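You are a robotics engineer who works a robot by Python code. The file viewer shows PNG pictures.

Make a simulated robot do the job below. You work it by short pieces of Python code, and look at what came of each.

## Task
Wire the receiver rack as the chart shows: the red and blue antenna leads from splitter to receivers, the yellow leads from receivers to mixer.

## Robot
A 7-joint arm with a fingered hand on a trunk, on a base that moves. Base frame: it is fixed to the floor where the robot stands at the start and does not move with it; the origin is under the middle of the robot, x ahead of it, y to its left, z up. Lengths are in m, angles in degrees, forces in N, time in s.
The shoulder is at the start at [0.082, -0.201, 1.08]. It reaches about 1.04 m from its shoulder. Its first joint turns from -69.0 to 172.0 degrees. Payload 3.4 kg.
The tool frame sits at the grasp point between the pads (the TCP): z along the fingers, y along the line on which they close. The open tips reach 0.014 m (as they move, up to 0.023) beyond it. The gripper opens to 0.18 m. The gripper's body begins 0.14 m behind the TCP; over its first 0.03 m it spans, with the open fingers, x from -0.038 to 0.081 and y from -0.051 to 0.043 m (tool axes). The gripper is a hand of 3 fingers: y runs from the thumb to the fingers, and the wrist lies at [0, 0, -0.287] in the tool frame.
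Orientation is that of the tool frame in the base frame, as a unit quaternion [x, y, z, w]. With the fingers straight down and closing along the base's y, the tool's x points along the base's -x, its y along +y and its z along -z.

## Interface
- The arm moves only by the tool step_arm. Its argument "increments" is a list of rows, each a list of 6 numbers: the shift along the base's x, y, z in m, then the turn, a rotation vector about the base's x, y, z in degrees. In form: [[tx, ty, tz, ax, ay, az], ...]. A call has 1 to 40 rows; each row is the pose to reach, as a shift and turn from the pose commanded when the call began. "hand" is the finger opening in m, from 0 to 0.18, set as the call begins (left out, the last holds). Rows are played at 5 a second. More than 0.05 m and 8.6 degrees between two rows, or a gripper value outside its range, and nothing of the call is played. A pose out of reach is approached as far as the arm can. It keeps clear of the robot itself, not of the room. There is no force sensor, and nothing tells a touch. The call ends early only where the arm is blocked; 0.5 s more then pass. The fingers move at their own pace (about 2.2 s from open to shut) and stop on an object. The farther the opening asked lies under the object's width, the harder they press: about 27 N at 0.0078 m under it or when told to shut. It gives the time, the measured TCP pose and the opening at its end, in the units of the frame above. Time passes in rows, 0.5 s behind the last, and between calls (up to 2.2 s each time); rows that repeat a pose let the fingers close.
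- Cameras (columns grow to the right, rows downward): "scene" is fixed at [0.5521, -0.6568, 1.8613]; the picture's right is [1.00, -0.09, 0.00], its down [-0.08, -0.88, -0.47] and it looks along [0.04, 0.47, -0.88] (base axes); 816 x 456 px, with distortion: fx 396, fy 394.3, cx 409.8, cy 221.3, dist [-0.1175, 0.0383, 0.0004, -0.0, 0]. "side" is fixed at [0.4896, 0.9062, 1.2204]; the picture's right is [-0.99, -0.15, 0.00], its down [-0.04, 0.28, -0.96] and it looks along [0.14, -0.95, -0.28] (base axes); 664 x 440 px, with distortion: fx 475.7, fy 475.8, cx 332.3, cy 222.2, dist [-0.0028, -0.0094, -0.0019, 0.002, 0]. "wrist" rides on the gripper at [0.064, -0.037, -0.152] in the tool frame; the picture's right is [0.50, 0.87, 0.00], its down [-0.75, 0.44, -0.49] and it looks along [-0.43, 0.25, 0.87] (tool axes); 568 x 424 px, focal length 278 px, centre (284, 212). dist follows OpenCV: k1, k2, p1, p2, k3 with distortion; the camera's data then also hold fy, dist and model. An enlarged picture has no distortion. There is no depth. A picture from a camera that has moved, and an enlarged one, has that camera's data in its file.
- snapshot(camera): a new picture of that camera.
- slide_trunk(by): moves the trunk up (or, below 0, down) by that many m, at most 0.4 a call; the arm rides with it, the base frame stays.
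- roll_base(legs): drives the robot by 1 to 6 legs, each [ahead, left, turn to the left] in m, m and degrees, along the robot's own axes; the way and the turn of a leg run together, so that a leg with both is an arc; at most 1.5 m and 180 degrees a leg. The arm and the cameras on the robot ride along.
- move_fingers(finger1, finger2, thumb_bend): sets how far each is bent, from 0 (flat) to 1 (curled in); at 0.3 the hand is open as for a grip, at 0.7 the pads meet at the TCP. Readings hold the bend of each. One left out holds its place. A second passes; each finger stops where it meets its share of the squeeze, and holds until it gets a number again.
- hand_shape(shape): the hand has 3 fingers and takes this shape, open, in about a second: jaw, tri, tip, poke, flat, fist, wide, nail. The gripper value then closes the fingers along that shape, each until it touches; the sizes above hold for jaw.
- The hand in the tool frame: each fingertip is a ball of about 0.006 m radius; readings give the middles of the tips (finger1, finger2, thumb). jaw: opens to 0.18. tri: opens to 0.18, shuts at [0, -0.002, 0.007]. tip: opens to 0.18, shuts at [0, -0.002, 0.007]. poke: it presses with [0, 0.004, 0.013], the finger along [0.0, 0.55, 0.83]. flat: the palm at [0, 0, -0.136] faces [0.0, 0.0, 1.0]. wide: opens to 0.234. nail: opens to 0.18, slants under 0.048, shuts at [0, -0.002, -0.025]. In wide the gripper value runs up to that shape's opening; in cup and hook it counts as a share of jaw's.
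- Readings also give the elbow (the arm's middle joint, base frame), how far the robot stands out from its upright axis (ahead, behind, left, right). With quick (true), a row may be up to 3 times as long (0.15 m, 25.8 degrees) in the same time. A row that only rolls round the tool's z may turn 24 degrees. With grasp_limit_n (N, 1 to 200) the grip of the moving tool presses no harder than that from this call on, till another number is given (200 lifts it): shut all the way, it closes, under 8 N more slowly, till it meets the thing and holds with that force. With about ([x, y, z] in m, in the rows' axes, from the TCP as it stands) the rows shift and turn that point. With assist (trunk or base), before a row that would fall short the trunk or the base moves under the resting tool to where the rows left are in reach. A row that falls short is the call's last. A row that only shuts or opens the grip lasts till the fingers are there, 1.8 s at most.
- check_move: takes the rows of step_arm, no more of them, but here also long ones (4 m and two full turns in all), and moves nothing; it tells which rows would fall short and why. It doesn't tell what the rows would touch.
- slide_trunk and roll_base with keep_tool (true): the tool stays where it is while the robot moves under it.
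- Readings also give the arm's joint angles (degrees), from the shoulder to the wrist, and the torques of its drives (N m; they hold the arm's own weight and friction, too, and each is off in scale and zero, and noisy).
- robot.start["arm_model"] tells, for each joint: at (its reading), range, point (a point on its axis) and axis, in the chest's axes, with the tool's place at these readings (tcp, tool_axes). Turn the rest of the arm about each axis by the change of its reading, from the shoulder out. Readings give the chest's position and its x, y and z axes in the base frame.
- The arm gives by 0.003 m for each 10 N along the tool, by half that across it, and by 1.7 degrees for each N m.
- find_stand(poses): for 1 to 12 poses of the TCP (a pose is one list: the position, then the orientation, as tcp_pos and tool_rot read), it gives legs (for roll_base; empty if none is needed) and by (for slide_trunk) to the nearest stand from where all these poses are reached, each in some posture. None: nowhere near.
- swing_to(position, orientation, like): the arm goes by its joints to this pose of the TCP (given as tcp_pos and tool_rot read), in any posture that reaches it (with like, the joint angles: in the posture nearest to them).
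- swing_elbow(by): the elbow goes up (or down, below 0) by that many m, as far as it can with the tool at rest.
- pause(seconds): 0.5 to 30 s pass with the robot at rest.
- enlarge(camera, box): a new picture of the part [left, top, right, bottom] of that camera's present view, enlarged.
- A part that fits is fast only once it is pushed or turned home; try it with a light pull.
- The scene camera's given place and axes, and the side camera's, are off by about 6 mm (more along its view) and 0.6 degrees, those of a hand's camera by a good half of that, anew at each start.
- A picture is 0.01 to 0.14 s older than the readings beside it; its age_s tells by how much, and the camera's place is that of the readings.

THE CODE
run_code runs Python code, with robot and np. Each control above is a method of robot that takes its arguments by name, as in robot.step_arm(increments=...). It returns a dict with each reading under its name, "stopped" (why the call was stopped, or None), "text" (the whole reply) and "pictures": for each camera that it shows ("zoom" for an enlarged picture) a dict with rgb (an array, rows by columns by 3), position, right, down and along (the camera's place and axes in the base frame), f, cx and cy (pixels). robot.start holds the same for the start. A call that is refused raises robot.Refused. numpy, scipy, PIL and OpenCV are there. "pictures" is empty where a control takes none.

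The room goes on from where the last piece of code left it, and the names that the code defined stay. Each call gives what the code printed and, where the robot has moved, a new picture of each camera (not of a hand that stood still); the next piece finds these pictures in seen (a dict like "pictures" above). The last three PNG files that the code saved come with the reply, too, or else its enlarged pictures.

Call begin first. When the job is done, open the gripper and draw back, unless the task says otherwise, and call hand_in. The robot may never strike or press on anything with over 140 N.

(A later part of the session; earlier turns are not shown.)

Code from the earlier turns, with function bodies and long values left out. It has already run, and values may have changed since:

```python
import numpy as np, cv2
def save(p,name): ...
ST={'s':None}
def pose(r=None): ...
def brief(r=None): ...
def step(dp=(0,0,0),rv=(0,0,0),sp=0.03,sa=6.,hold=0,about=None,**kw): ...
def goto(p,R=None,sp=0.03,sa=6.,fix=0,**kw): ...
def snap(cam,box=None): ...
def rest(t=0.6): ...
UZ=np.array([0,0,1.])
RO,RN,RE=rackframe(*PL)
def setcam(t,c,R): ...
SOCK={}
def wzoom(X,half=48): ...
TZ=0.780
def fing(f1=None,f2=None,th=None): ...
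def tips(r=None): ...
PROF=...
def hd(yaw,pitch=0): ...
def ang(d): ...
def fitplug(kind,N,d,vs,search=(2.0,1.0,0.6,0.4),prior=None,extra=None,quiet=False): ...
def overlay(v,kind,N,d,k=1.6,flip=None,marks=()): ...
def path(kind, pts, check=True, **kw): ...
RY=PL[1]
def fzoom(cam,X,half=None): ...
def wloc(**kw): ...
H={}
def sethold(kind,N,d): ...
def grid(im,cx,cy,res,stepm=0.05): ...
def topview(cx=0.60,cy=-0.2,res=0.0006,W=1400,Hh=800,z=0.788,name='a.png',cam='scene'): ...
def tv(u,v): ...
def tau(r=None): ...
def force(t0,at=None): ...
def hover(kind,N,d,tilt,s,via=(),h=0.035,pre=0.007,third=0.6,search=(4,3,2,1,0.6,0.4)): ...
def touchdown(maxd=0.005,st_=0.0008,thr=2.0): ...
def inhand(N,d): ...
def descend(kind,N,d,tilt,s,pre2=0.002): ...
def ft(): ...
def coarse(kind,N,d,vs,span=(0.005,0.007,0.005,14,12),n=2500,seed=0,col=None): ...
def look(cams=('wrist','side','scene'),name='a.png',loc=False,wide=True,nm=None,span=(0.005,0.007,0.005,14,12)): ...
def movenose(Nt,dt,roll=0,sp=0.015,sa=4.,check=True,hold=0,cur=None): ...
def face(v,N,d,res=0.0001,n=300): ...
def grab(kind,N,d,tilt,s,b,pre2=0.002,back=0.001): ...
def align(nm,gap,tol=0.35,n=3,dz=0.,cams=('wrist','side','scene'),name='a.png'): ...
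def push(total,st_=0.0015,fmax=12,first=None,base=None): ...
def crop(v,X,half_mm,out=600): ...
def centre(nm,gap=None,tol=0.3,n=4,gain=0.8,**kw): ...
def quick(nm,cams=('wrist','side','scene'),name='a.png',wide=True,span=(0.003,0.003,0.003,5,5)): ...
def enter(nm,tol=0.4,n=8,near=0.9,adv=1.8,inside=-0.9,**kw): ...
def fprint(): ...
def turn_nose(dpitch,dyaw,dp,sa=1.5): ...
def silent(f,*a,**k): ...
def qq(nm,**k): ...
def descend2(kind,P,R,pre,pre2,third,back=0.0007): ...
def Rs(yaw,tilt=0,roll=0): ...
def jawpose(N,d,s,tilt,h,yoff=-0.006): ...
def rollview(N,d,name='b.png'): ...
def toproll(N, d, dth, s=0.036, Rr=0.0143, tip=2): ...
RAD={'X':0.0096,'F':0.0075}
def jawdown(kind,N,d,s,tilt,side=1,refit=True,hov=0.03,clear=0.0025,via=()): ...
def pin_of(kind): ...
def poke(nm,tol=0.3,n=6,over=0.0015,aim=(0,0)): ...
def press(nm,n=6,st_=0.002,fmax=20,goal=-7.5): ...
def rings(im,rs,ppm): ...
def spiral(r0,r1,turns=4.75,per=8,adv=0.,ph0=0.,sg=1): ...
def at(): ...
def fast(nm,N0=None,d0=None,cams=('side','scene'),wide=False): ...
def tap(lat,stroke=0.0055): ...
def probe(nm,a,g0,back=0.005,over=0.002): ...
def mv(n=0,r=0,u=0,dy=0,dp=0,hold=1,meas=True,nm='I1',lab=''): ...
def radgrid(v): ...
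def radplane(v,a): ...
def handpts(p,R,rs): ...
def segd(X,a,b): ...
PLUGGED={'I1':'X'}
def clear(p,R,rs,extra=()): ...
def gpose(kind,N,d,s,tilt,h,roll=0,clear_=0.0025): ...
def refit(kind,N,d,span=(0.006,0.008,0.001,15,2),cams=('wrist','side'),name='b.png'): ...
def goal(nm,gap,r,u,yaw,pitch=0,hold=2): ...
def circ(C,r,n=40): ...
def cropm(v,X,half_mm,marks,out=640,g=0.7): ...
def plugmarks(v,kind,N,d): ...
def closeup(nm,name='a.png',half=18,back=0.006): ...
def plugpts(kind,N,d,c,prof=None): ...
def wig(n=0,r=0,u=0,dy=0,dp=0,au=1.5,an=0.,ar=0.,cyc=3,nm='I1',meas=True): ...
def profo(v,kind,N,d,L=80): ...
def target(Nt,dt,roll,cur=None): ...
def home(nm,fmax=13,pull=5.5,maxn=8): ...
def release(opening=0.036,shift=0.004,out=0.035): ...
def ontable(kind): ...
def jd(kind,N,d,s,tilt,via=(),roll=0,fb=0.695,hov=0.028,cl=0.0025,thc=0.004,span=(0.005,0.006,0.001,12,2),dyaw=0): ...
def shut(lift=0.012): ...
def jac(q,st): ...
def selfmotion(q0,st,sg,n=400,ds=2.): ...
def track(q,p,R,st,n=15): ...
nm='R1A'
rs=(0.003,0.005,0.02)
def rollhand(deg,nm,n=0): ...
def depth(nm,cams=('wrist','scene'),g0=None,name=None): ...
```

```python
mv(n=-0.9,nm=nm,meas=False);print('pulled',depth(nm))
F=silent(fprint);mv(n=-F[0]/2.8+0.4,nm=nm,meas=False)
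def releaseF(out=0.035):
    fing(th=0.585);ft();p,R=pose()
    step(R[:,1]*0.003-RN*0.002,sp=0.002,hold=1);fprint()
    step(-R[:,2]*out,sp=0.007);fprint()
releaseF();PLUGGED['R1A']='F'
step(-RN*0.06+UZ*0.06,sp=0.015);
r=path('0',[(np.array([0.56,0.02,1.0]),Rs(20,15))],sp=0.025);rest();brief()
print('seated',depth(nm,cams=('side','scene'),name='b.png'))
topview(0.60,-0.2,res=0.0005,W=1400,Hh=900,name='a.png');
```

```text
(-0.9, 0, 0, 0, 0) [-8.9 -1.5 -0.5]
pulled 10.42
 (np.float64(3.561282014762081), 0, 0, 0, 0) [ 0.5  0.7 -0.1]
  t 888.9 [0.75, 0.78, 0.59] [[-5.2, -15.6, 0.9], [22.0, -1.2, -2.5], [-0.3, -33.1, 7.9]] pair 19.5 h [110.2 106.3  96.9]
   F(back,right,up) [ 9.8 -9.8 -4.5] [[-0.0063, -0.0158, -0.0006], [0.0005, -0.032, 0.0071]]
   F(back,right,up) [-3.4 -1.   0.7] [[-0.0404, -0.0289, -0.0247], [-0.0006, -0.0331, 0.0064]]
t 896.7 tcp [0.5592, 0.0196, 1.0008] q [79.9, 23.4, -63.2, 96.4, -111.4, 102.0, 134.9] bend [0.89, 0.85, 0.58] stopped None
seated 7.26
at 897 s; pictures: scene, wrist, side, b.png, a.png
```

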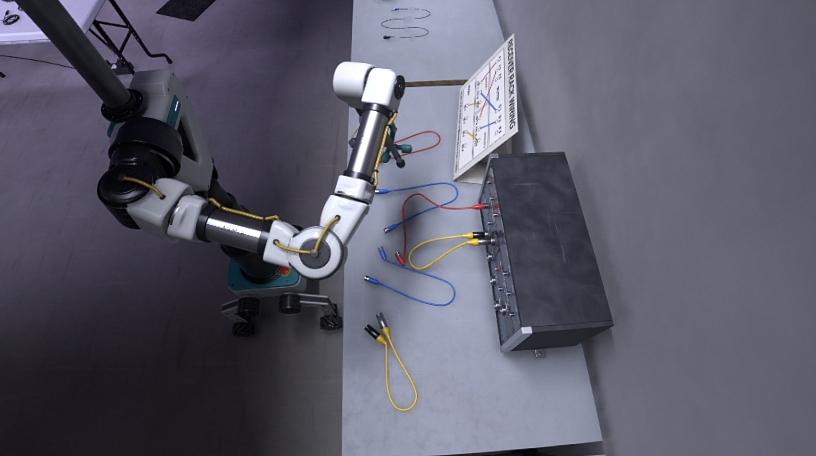

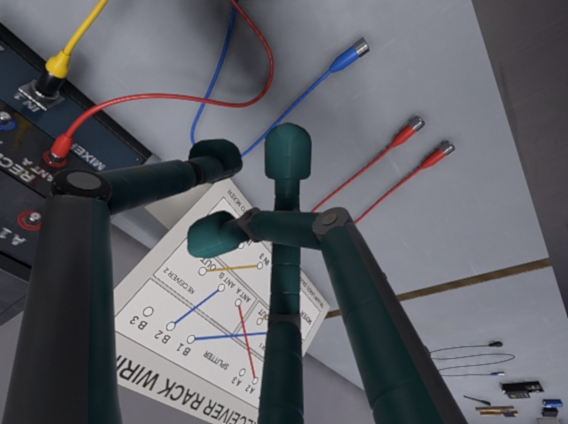

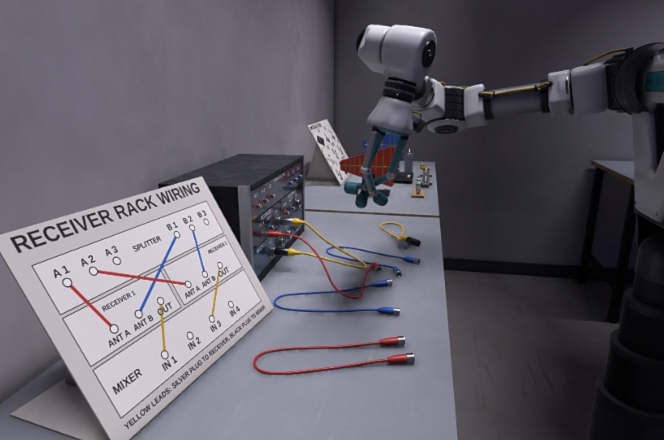

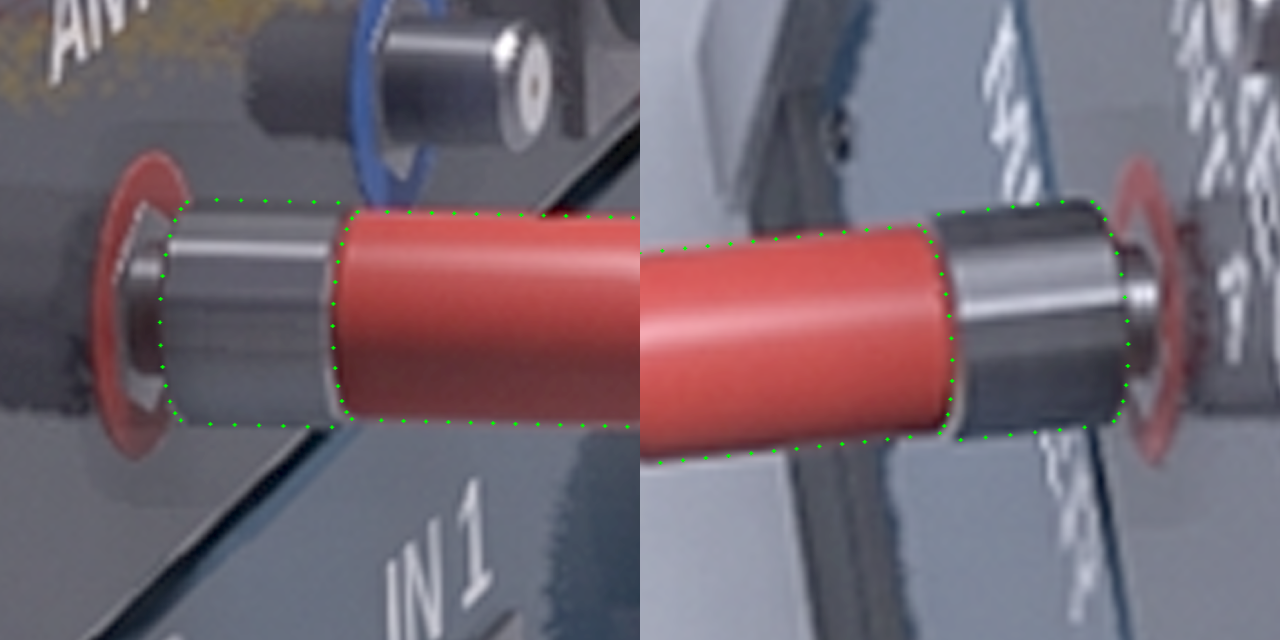

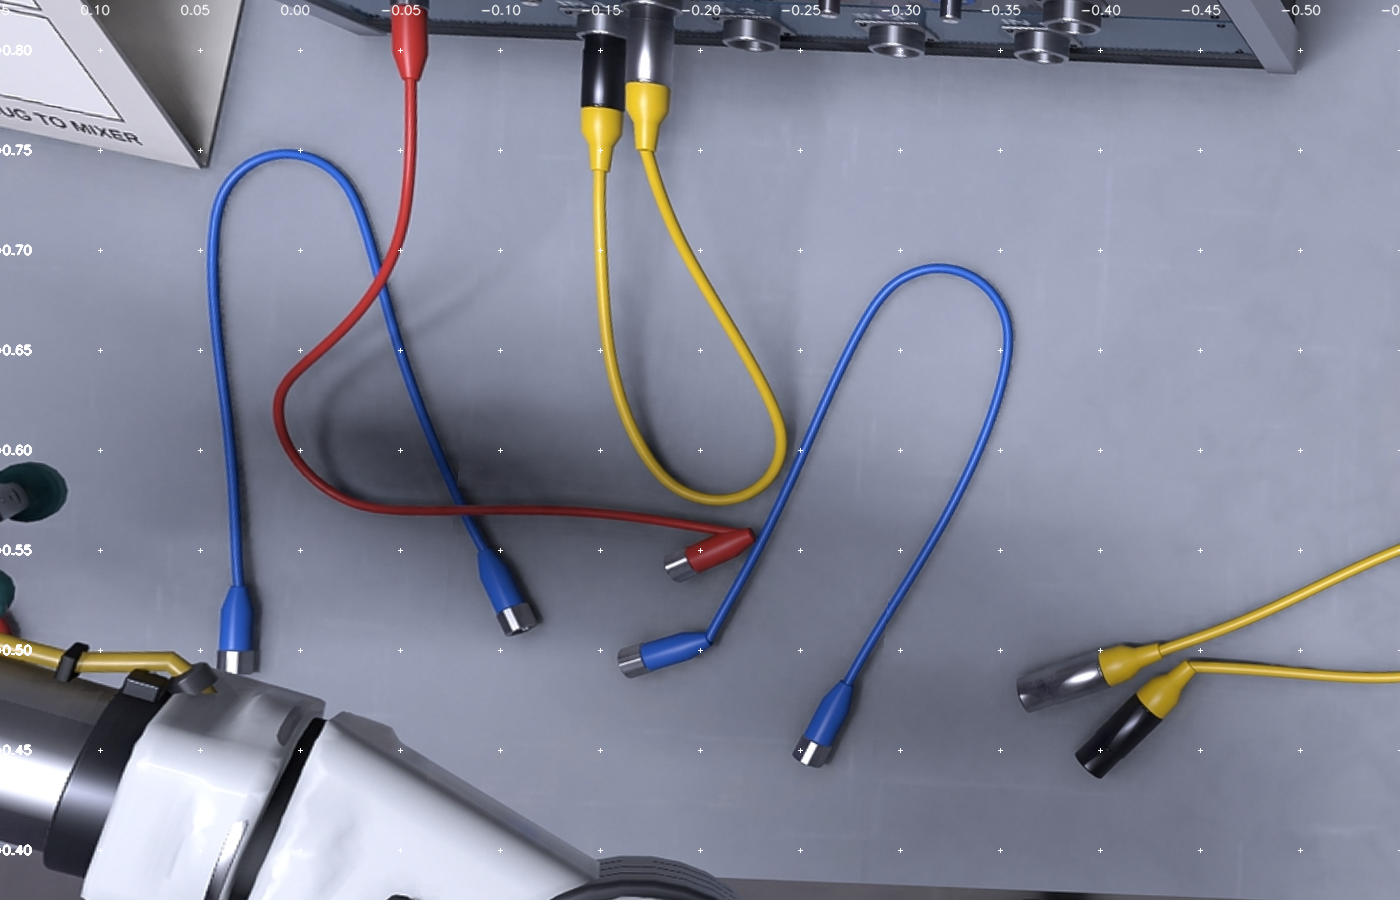

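```python
fing(0.60,0.60,0.58);fing(0.695,0.695,0.585);ft();tp=np.array(ST['s']['fingertips']);rs0=[np.hypot(*t[:2]) for t in tp]
yo=tp[:2,1].min()-0.006-RAD['F']-0.002
R=Rs(RY,33,8);P=SOCK[nm]+RN*0.0073-RN*0.028;p=P-R@np.array([0,yo,0.007])
print(clear(p,R,rs0),clear(p-R[:,2]*0.03,R,rs0))
r=path('0',[(p-R[:,2]*0.09-RN*0.01,R),(p-R[:,2]*0.028,R)],sp=0.02);goto(p-R[:,2]*0.028,R,hold=1);rest();brief()
N,d=SOCK[nm]+RN*0.0073,hd(RY+4);z=wzoom(N-d*0.02,64)
c0=np.array(z['position']);z2=setcam(wzoom(N-d*0.02,64),*wloc(quiet=False)[0]);corr=np.array(z2['position'])-c0;print(corr)
save(overlay(z2,'F',N,d,k=1.2,marks=[tips()+corr]),'b.png')
```

```text
t 899.1 [0.69, 0.69, 0.58] [[8.4, 3.2, 6.7], [-7.7, 4.1, 6.4], [-0.7, -32.8, 6.6]] pair 37.1 h [212.2 216.6 214.5]
{'R1A': 1.2, 'R1Ac': 5.2, 'rack': 6.9, 'A1': 7.4} {'R1Ac': 12.8, 'R1A': 15.8, 'A1': 18.0, 'rack': 23.2}
t 903.8 tcp [0.7609, -0.1006, 0.9182] q [70.4, 32.0, -60.8, 80.8, -130.0, 74.0, 136.8] bend [0.69, 0.69, 0.58] stopped None
locate n 8 corr [-0.26  0.5   0.23 -0.17 -0.06  0.02] med res mm 0.01
[-0.0003  0.0005  0.0002]
at 904 s; pictures: scene, wrist, side, b.png
```

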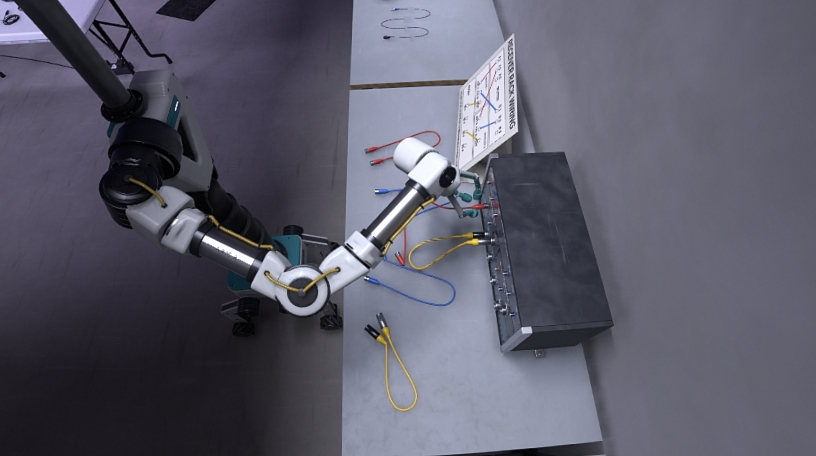

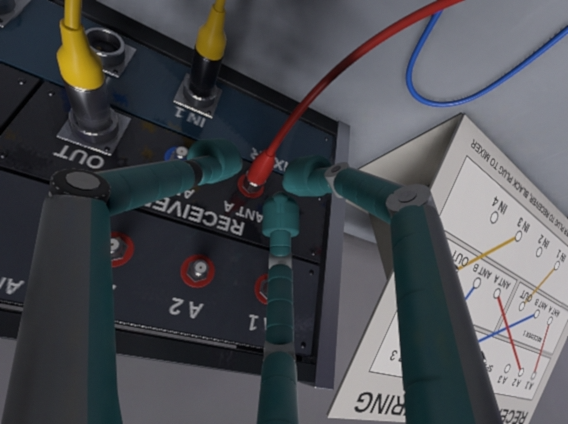

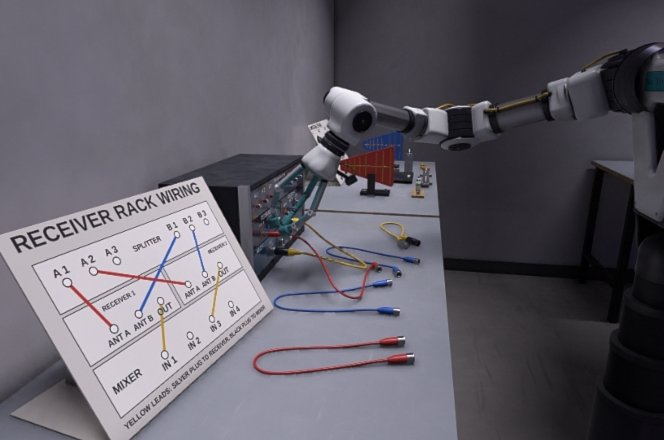

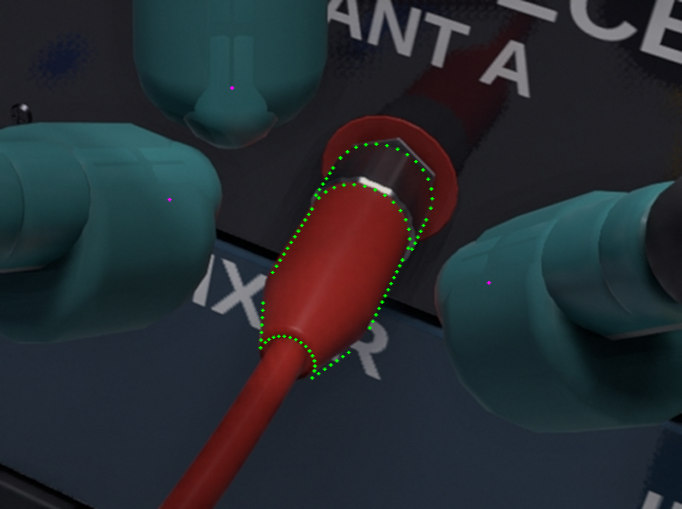

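```python
goto(p-corr,R,sp=0.007,hold=1);t0=tau();step(-R[:,1]*0.002,hold=1);H['t0']=tau()
step(hold=6,hand=0.0);ft();fprint();print('depth',depth(nm));inhand(*H['last'])
def homeF(nm,fmax=15,pull=6,maxn=10,full=9.8):
    for i in range(maxn):
        mv(n=2,nm=nm,meas=False);F=silent(fprint)
        if F[0]>fmax: break
    d1=depth(nm);print('pressed depth',d1,clear(*pose(),(0.003,0.005,0.02)))
    mv(n=-F[0]/2.4,nm=nm,meas=False)
    for i in range(6):
        if silent(fprint)[0]<-pull: break
        mv(n=-0.9,nm=nm,meas=False)
    d2=depth(nm,name='b.png');F=silent(fprint);ok=d2>full and F[0]<-4
    print('pulled depth',d2,'HOLDS' if ok else 'NOT SURE');mv(n=-F[0]/2.8+0.6,nm=nm,meas=False);return ok
ok=homeF(nm)
```

```text
t 907.9 [0.71, 0.71, 0.63] [[3.1, 1.5, 8.2], [-3.8, 1.4, 6.8], [0.0, -19.0, 5.1]] pair 21.0 h [106.1 111.  107.4]
   F(back,right,up) [-0.3  0.2 -1.4] [[0.0031, 0.0015, 0.0082], [0.0, -0.019, 0.0051]]
depth 10.08
  tips (s,left,up) f1 [33.7, 11.2, -2.8] f2 [28.8, 10.5, 2.1] th [32.7, -9.7, -1.5] rel tilt 33.6 t 907.9
 (2, 0, 0, 0, 0) [ 3.7  1.1 -1.7]
 (2, 0, 0, 0, 0) [ 8.1  2.1 -1. ]
 (2, 0, 0, 0, 0) [10.9  3.3 -0.2]
 (2, 0, 0, 0, 0) [11.4  3.5 -0.8]
 (2, 0, 0, 0, 0) [13.8  4.  -1.1]
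 (2, 0, 0, 0, 0) [19.6  5.6 -0.2]
pressed depth 11.48 {'R1A': -4.0, 'R1Ac': 0.7, 'rack': 4.1, 'A1': 5.1}
 (np.float64(-8.187160375909118), 0, 0, 0, 0) [ 3.9  1.5 -2.4]
 (-0.9, 0, 0, 0, 0) [ 0.6  0.7 -3. ]
 (-0.9, 0, 0, 0, 0) [-2.3 -0.1 -3.4]
 (-0.9, 0, 0, 0, 0) [-3.  -0.3 -3.4]
 (-0.9, 0, 0, 0, 0) [-5.1 -0.8 -3.6]
 (-0.9, 0, 0, 0, 0) [-5.3 -0.5 -2.8]
 (-0.9, 0, 0, 0, 0) [-7.  -0.8 -2.5]
pulled depth 11.13 HOLDS
 (np.float64(3.1124514851806993), 0, 0, 0, 0) [-2.   0.1 -2.1]
at 919 s; pictures: scene, wrist, side, b.png
```

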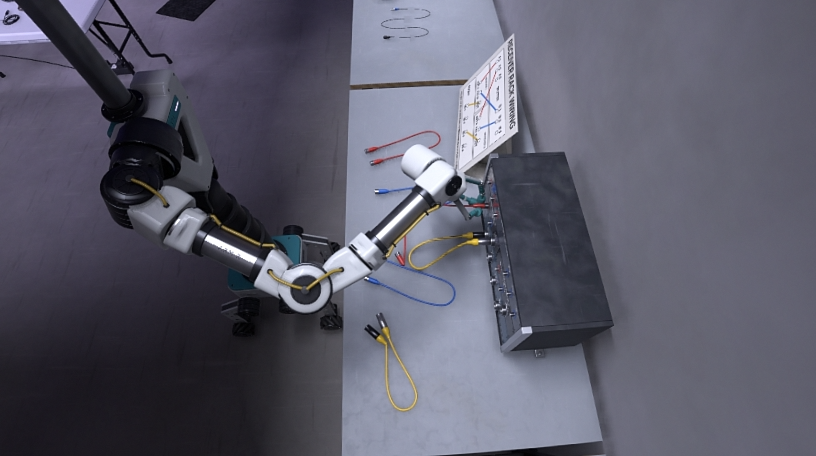

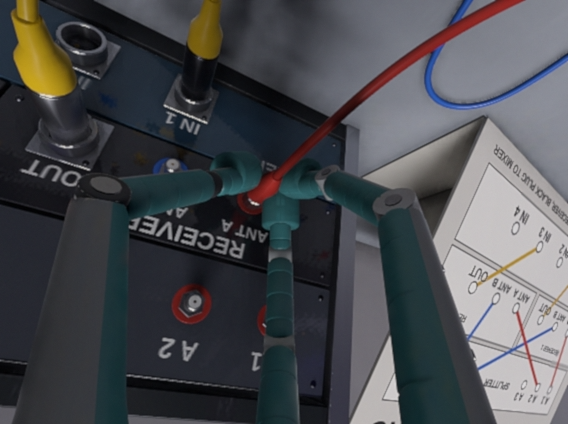

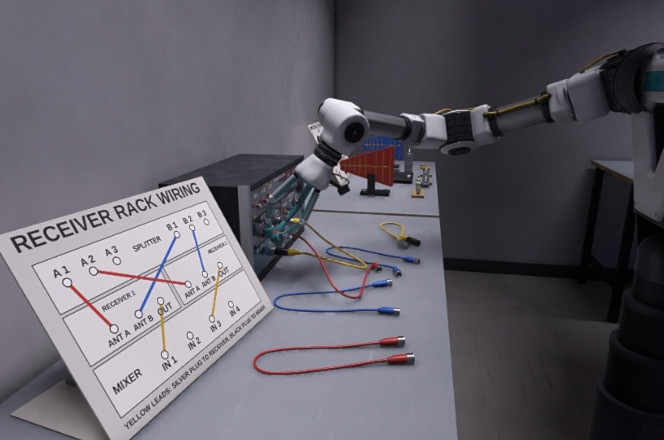

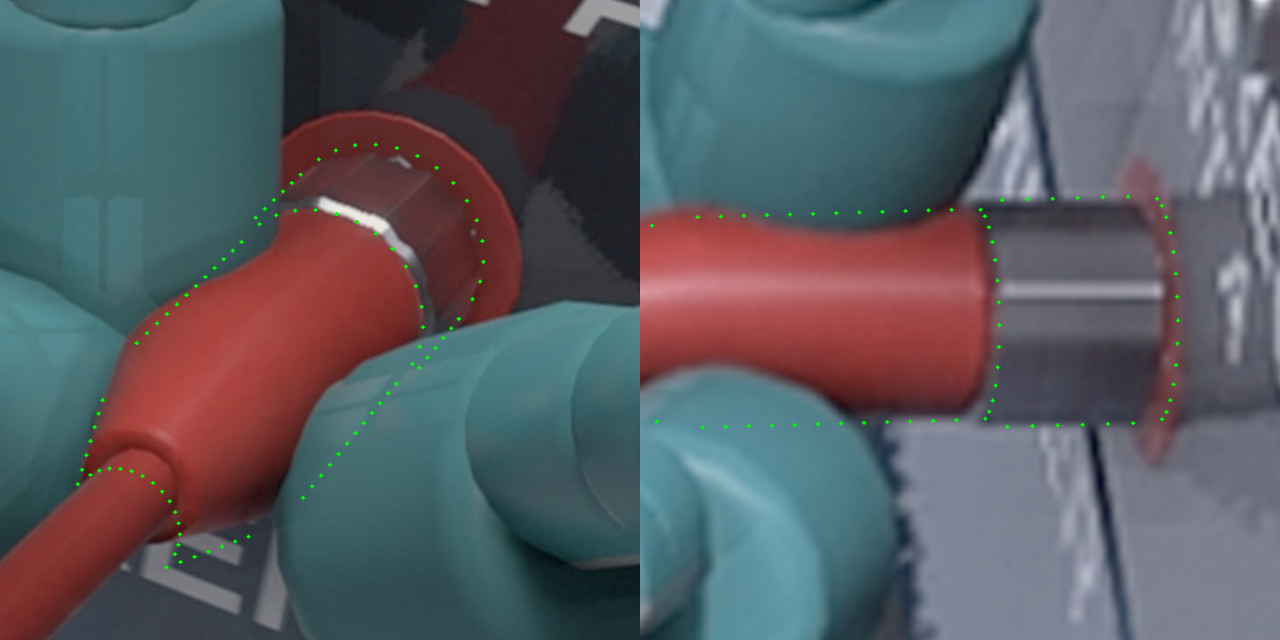

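```python
mv(n=0.8,u=-2.0,r=0.7,nm=nm,meas=False)
mv(n=4.5,nm=nm,meas=False);F=silent(fprint);mv(n=-F[0]/2.6,nm=nm,meas=False)
def releaseF(out=0.035):
    fing(0.69,0.69,0.585);ft();fprint();p,R=pose()
    step(R[:,1]*0.002,sp=0.002,hold=1);fprint()
    step(-R[:,2]*out,sp=0.007);fprint()
releaseF()
step(-RN*0.06+UZ*0.06,sp=0.015);
r=path('0',[(np.array([0.58,0.0,1.0]),Rs(20,15))],sp=0.025);rest();brief()
print('seated',depth(nm,cams=('side','scene'),name='b.png'));print(fast(nm))
```

```text
(0.8, 0.7, -2.0, 0, 0) [-1.5 -0.8  0.8]
 (4.5, 0, 0, 0, 0) [7.8 1.8 1.2]
 (np.float64(-2.991723085278002), 0, 0, 0, 0) [ 2.8 -0.3 -0.3]
  t 923.4 [0.69, 0.69, 0.58] [[8.9, 4.4, 8.1], [-7.4, 4.7, 7.8], [-0.7, -33.5, 7.8]] pair 39.1 h [104.6 113.8 104.6]
   F(back,right,up) [1.  0.5 1. ] [[0.0089, 0.0044, 0.0081], [-0.0007, -0.0335, 0.0078]]
   F(back,right,up) [0.6 0.4 0.3] [[0.0089, 0.0044, 0.0081], [-0.0007, -0.0335, 0.0078]]
   F(back,right,up) [-0.6 -0.6 -0.4] [[0.0089, 0.0044, 0.0081], [-0.0007, -0.0335, 0.0078]]
t 930.7 tcp [0.578, 0.0007, 1.0021] q [80.1, 25.3, -62.8, 94.3, -111.2, 100.9, 131.1] bend [0.69, 0.69, 0.58] stopped None
seated 9.75
{'right': np.float64(-0.07), 'up': np.float64(-0.08), 'gap': np.float64(-9.69), 'yaw': np.float64(2.6), 'pitch': np.float64(-2.5), 'inl': 114}
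at 931 s; pictures: scene, wrist, side, b.png
```

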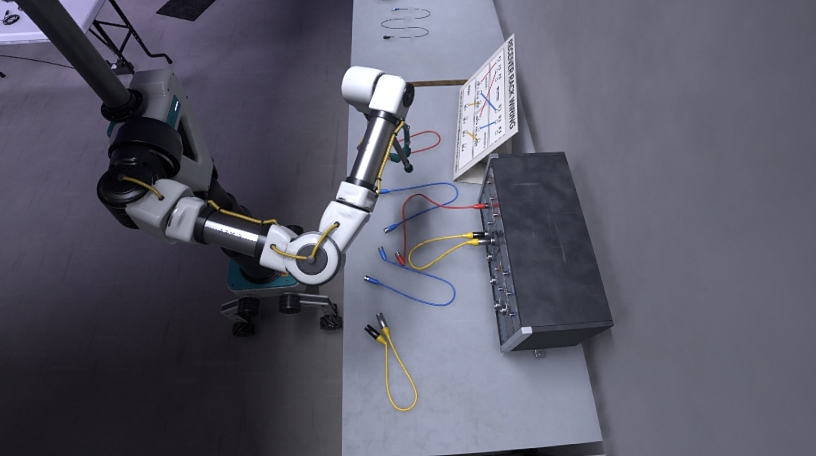

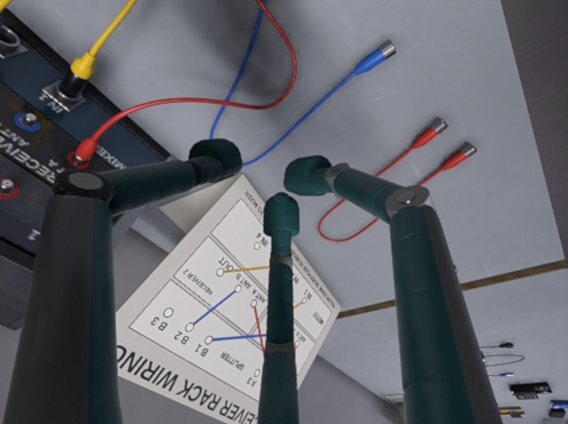

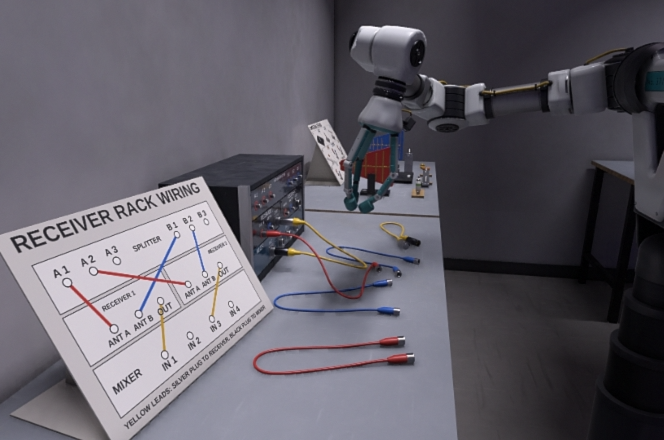

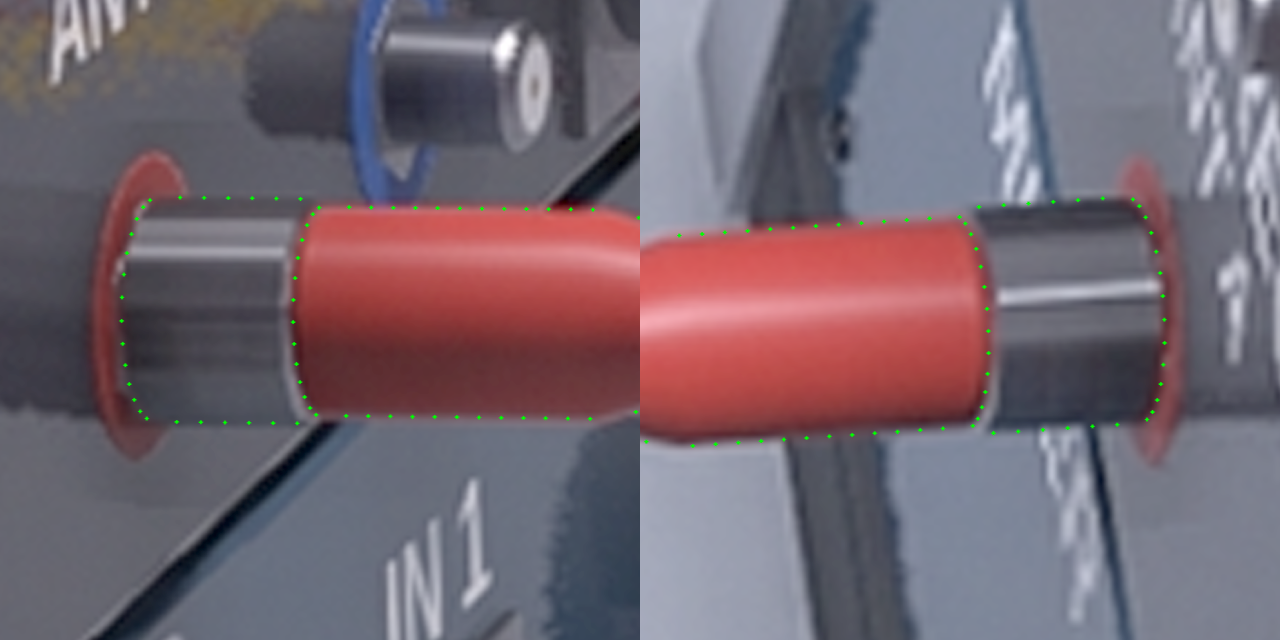

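```python
def findplug(kind,xy,yaw,cams=('side','scene'),span=(0.008,0.008,0.001,12,2)):
    N=np.array([*xy,TZ+{'X':0.0096,'F':0.0078}[kind]]);d=hd(yaw);c=N-d*PROF[kind]['L']*0.0005
    vs=[wzoom(c,64) if k=='wrist' else fzoom(k,c) for k in cams]
    N,d=coarse(kind,N,d,vs,span,n=2500);N,d=fitplug(kind,N,d,vs,search=(1.5,1,.5),extra=ontable(kind));return N,d,vs
Ns,ds,vs=findplug('X',(0.476,-0.360),110);Nb,db,vb=findplug('X',(0.441,-0.393),134)
save(np.hstack([cv2.resize((255*(face(v[0],N_,d_)/255.)**0.6).astype(np.uint8),None,fx=1.5,fy=1.5) for v,N_,d_ in((vs,Ns,ds),(vb,Nb,db))]),'c.png')
save(np.hstack([cropm(vs[1],Ns-ds*0.04,60,plugmarks(vs[1],'X',Ns,ds)+plugmarks(vs[1],'X',Nb,db))]),'b.png')
def caps(kind,N,d,nm_):
    return [(nm_,N-d*0.008,N-d*0.047,0.0096),(nm_+'n',N-d*0.055,N-d*0.072,0.005)] if kind=='X' else [(nm_,N-d*0.006,N-d*0.03,0.0074),(nm_+'n',N-d*0.035,N-d*0.044,0.004)]
def gp(kind,N,d,s,tilt,roll=0,dyaw=0,cl=0.002,flip=False):
    R=Rs(ang(d)[0]+dyaw,tilt,roll)
    if flip: R=R@np.diag([-1.,-1,1])
    yo=0.0035-0.006-RAD[kind]-cl;P=np.array(N)-d*s;P[2]=TZ+RAD[kind]+0.001
    return P-R@np.array([0,yo,0.007]),R,(0.0075,0.0075,-yo+RAD[kind]+0.009)
for nm_,N,d,ob in(('silver',Ns,ds,caps('X',Nb,db,'blk')),('black',Nb,db,caps('X',Ns,ds,'sil'))):
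    for s in(0.012,0.022,0.032,0.044):
        row=[]
        for tilt,roll in((-15,0),(0,0),(0,15),(0,-15),(20,0),(20,15),(20,-15)):
            p,R,rs=gp('X',N,d,s,tilt,roll);row.append(min(clear(p,R,rs,ob).values()))
        print(nm_,s,row)
```

```text
fit N [ 0.4776 -0.3619  0.7894] yaw,pitch [108.1   0.3] sd [0.06 0.05 0.1  0.1  0.17] n [86, 83] inl 127
fit N [ 0.4425 -0.3942  0.7893] yaw,pitch [134.   -0.1] sd [0.05 0.05 0.07 0.09 0.1 ] n [87, 82] inl 129
silver 0.012 [-3.1, -6.7, -1.1, -11.0, -10.9, -6.6, -16.2]
silver 0.022 [-6.5, -10.1, -4.5, -14.7, -14.5, -10.1, -19.1]
silver 0.032 [-9.9, -12.9, -7.9, -18.4, -18.1, -12.7, -18.5]
silver 0.044 [-13.9, -16.4, -11.9, -21.2, -20.9, -15.5, -16.5]
black 0.012 [-8.7, -9.1, -14.1, -2.3, -10.2, -15.8, -2.8]
black 0.022 [-11.7, -12.0, -17.9, -5.7, -12.8, -19.2, -6.0]
black 0.032 [-14.5, -14.7, -21.4, -9.2, -15.2, -20.4, -9.2]
black 0.044 [-17.7, -17.6, -18.5, -12.0, -17.6, -17.8, -12.0]
at 931 s; pictures: c.png, b.png
```

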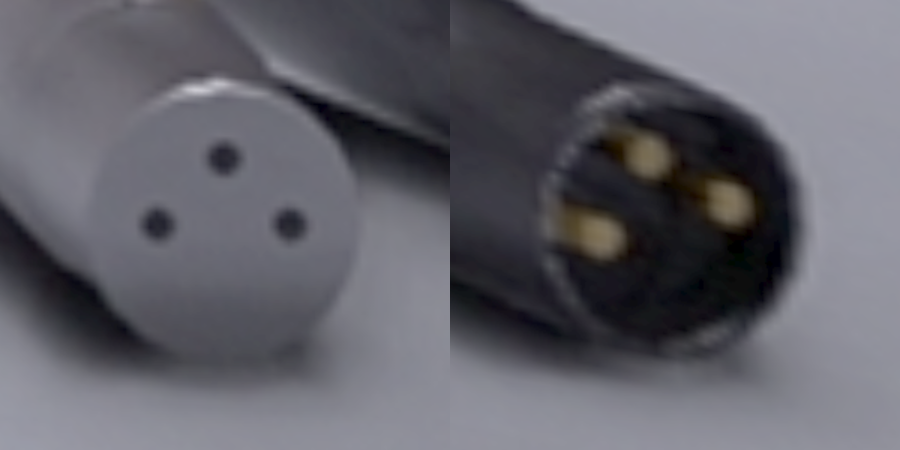

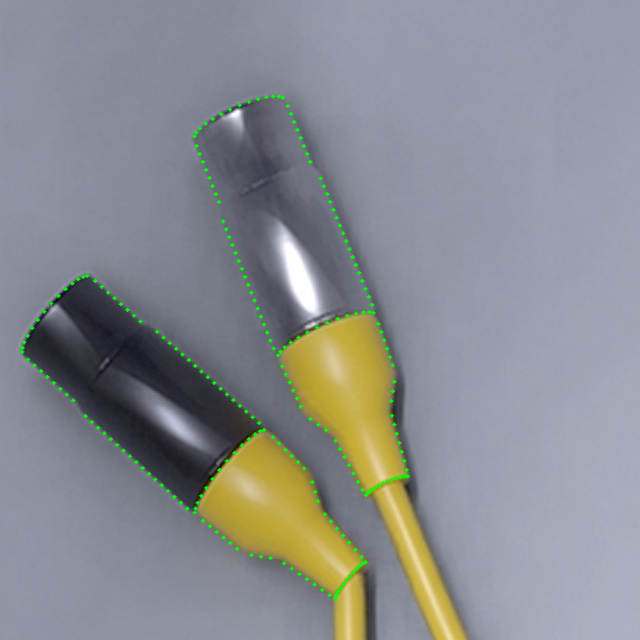

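```python
for dy_ in(0,8,14):
    p,R,rs=gp('X',Ns,ds,0.010,-12,4,dy_);print(dy_,clear(p,R,rs,caps('X',Nb,db,'blk')))
r=jd('X',Ns,ds,0.010,-12,roll=4,dyaw=8,cl=0.002,via=[(np.array([0.52,-0.22,0.97]),Rs(70,5))])
```

```text
0 {'blk': -1.6, 'blkn': 28.2, 'R1Oc': 189.8, 'R1O': 226.7}
8 {'blk': -0.9, 'blkn': 25.1, 'R1Oc': 190.1, 'I1c': 225.9}
14 {'blk': -0.2, 'blkn': 23.0, 'R1Oc': 191.2, 'I1c': 226.0}
t 937.3 tcp [0.4684, -0.3775, 0.8281] q [65.8, 67.7, -72.4, 105.2, -112.8, 91.7, 10.1] bend [0.69, 0.69, 0.57] stopped None
fit N [ 0.4803 -0.3627  0.7936] yaw,pitch [108.1   0.2] sd [0.1  0.1  0.6  0.12 0.53] n [92] inl 89
down 5.6 F [0.4 0.7 2.7] tips h [9.3 7.8 8.1]
fit N [ 0.4817 -0.3619  0.7924] yaw,pitch [108.  -1.] sd [0.06 0.06 0.34 0.11 0.41] n [73] inl 73
  tips (s,left,up) f1 [19.6, 16.0, -1.1] f2 [5.1, 19.5, -4.9] th [6.7, -22.6, -5.5] rel tilt -11.5 t 946.1
at 947 s; pictures: scene, wrist, side, b.png, a.png
```

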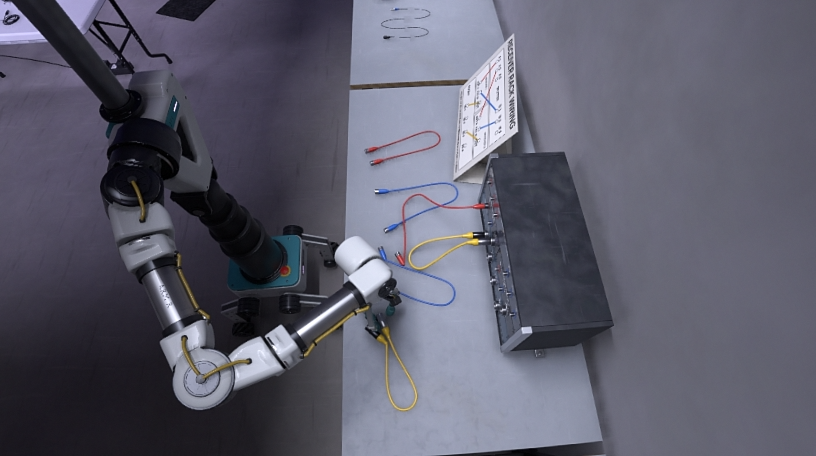

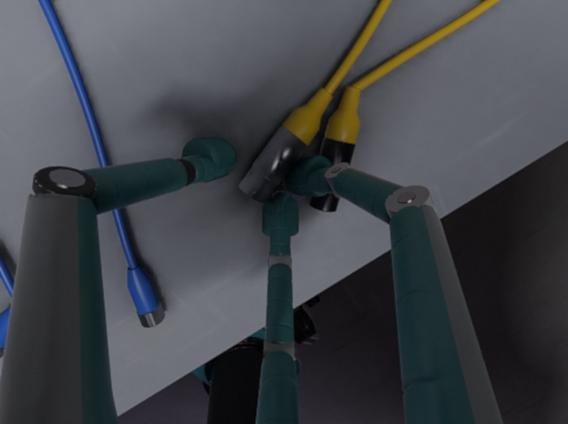

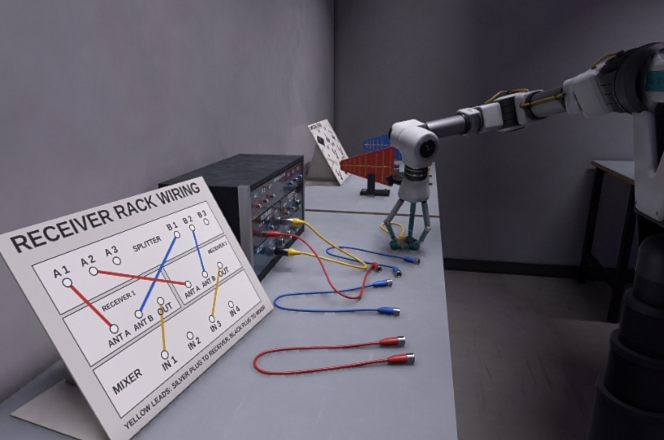

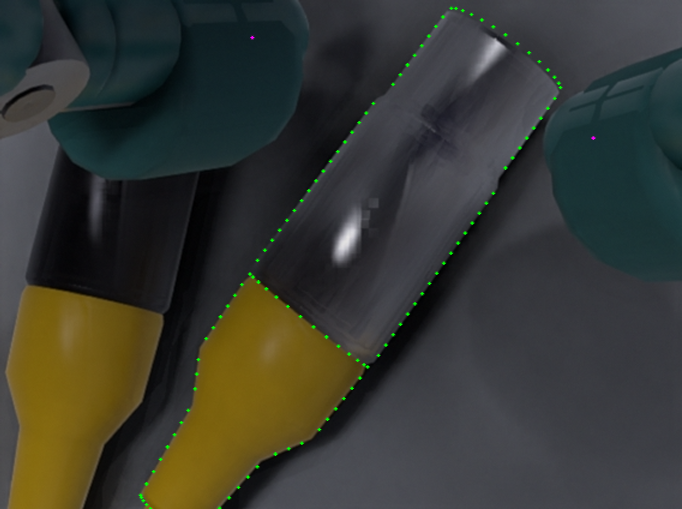

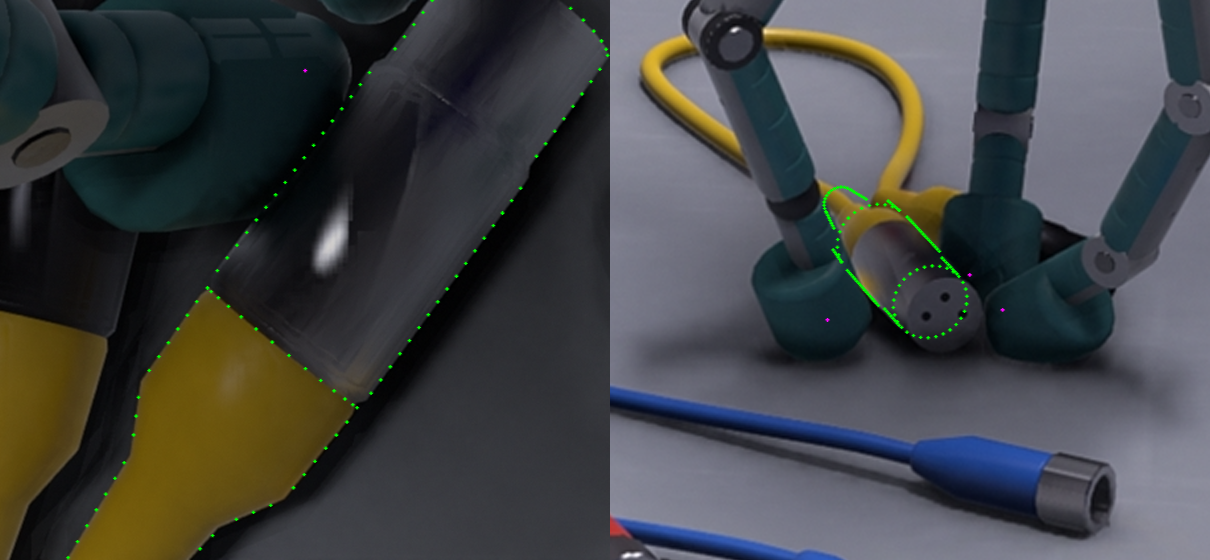

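```python
step([0,0,0.001],hold=1);step(hold=6,hand=0.0);ft()
step([0,0,0.002]);step([0.038,0.018,0],sp=0.006,hold=1);step([0,0,-0.002],hold=1)
fing(0.685,0.685,0.57);step([0,0,0.05],sp=0.012);step([-0.02,0.05,0.05],sp=0.02);rest()
topview(0.55,-0.42,res=0.0004,W=1000,Hh=800,name='a.png');
```

```text
t 949.4 [0.7, 0.71, 0.6] [[5.1, 1.3, 6.8], [-1.4, -0.6, 6.4], [-0.6, -24.8, 4.9]] pair 26.8 h [10.2  9.1  9.2]
at 959 s; pictures: scene, wrist, side, a.png
```

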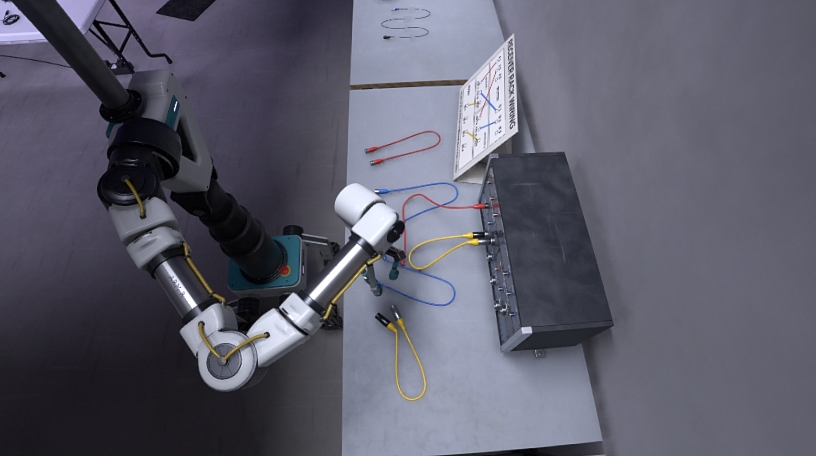

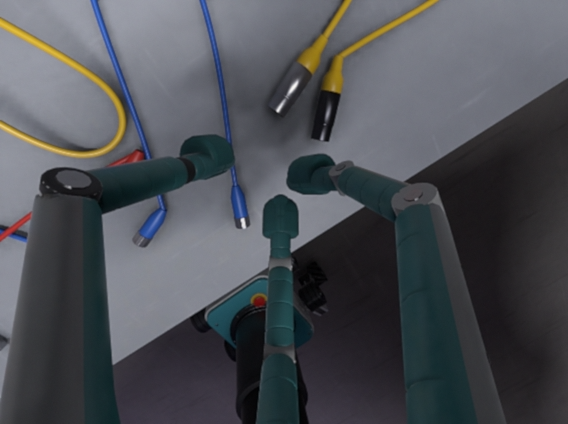

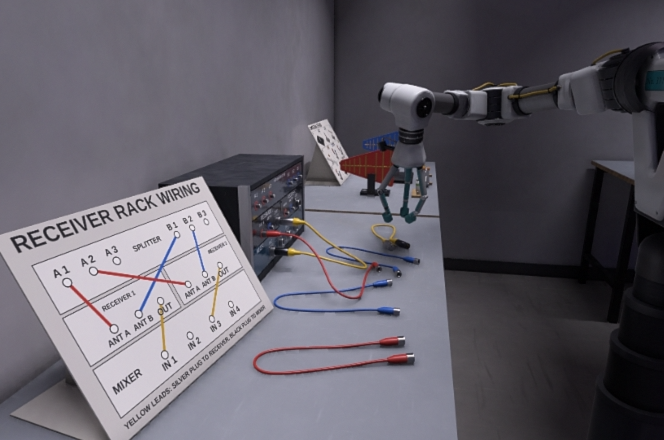

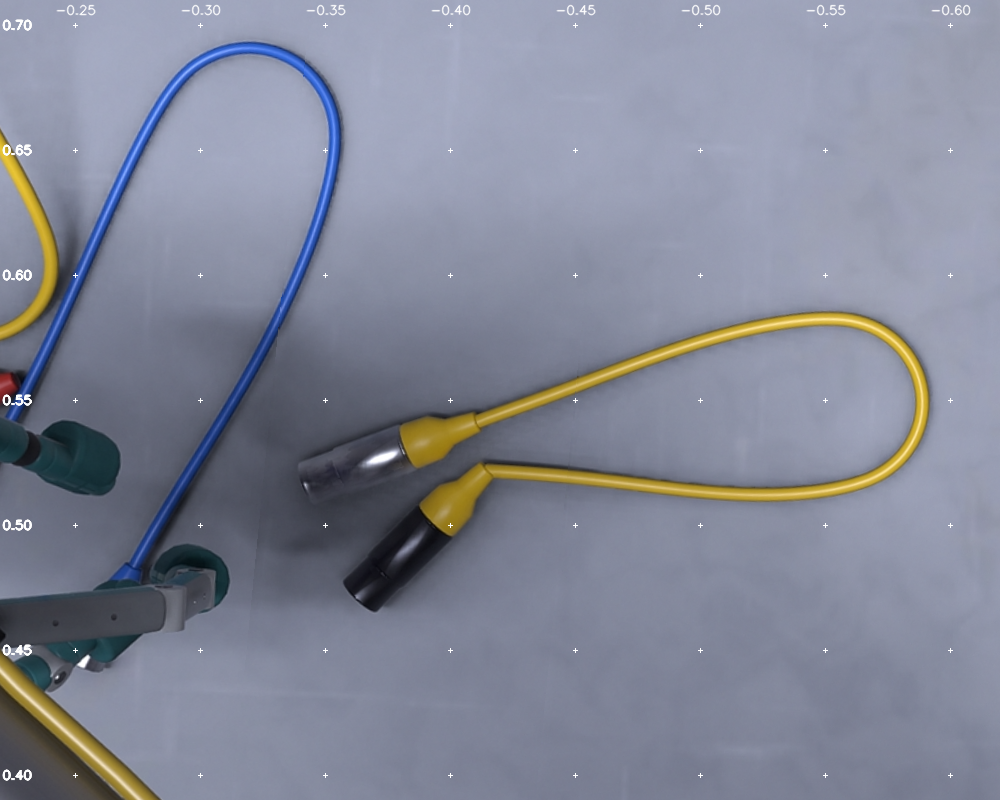

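```python
fing(0.69,0.69,0.69)
R=Rs(98,0);p=np.array([0.543,-0.485,TZ+0.007+0.035])
r=path('0',[(p+UZ*0.03,R),(p,R)],sp=0.025);goto(p,R,hold=1)
step([0,0,-0.024],sp=0.008,hold=1);touchdown(0.008);step([0,0,0.001],hold=1)
step(hold=8,hand=0.11);ft();rest(1.0)
save(snap('scene',[340,280,500,420]),'b.png')
step(hold=8,hand=0.03);step([0,0,0.06],sp=0.015);step([-0.03,0.17,0.06],sp=0.03);rest()
topview(0.55,-0.42,res=0.0004,W=1000,Hh=800,name='a.png');
```

```text
down 4.8 F [-0.2  0.2  3.1] tips h [8.1 7.6 7.2]
  t 972.5 [0.46, 0.46, 0.46] [[52.9, 30.6, 8.0], [-54.0, 31.0, 6.9], [0.0, -61.2, 7.1]] pair 106.0 h [6.6 7.4 7.6]
at 980 s; pictures: scene, wrist, side, b.png, a.png
```

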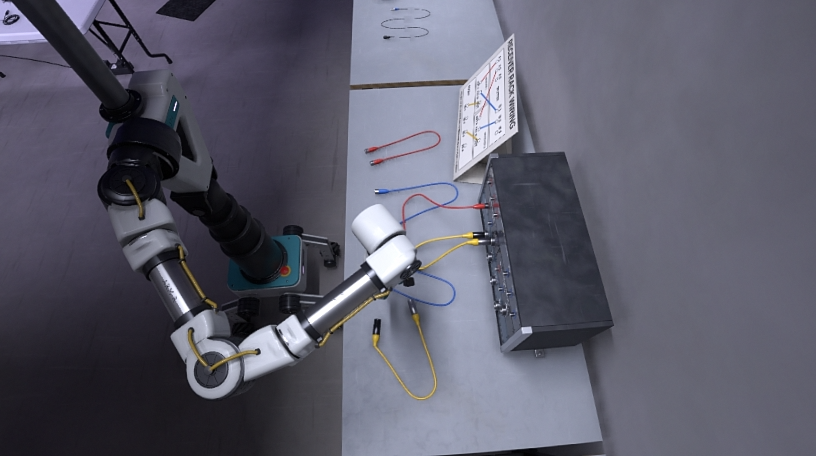

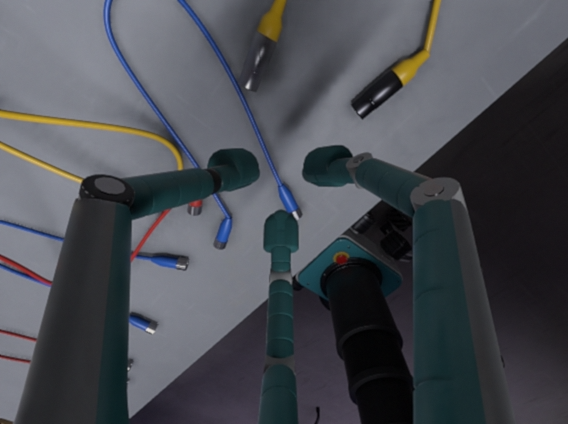

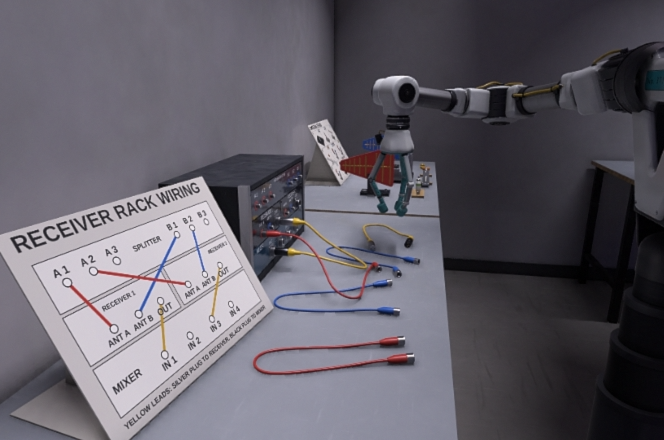

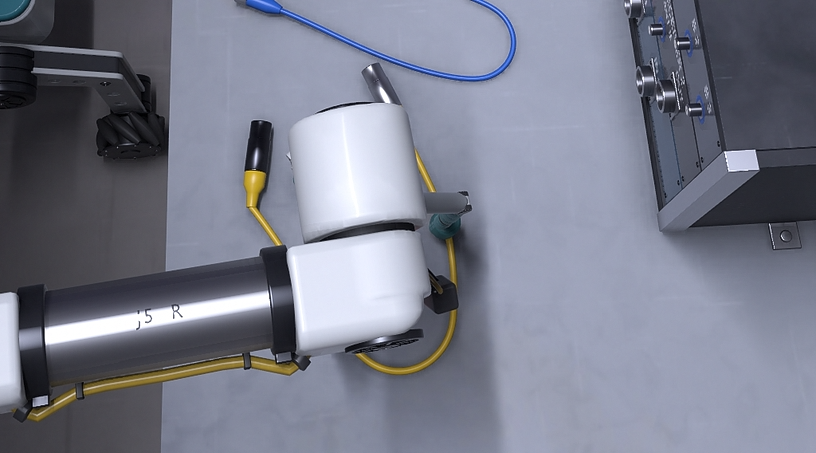

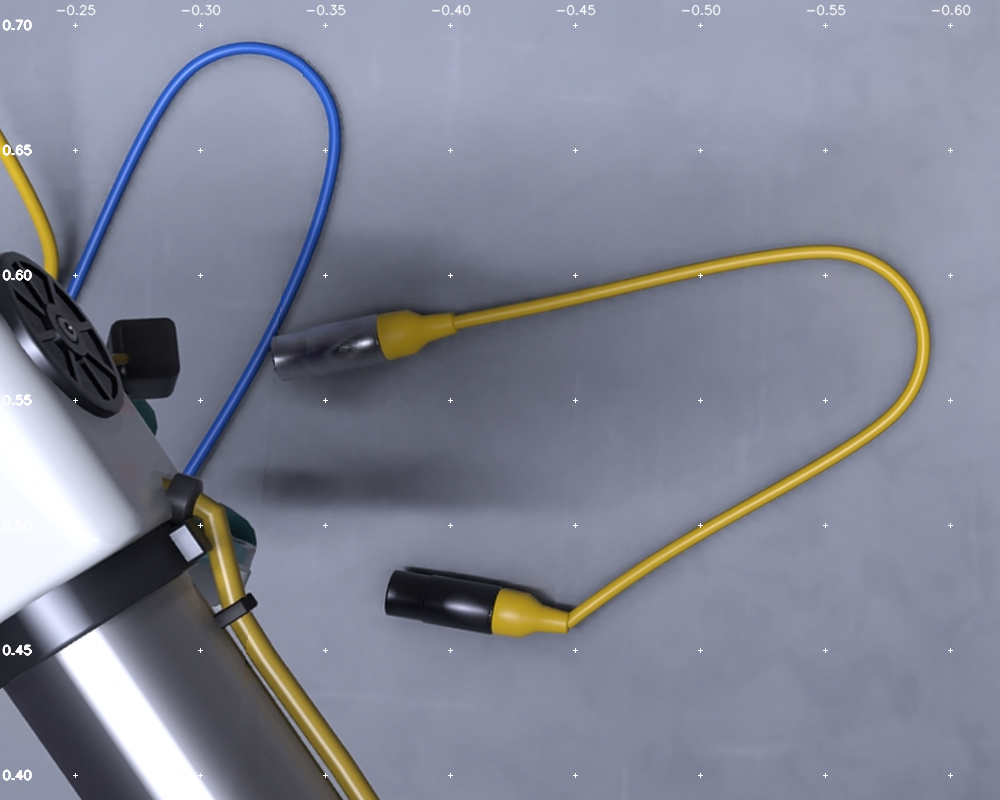

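```python
Ns,ds,vs=findplug('X',(0.567,-0.330),101);Nb,db,vb=findplug('X',(0.473,-0.375),81)
save(np.hstack([cv2.resize((255*(face(v[0],N_,d_)/255.)**0.6).astype(np.uint8),None,fx=1.5,fy=1.5) for v,N_,d_ in((vs,Ns,ds),(vb,Nb,db))]),'c.png')
```

```text
fit N [ 0.5666 -0.3318  0.7899] yaw,pitch [101.7   0.6] sd [0.06 0.06 0.14 0.1  0.2 ] n [91, 82] inl 129
fit N [ 0.4736 -0.3768  0.7893] yaw,pitch [79.9 -0. ] sd [0.05 0.05 0.13 0.06 0.14] n [82, 96] inl 131
at 980 s; pictures: c.png
```

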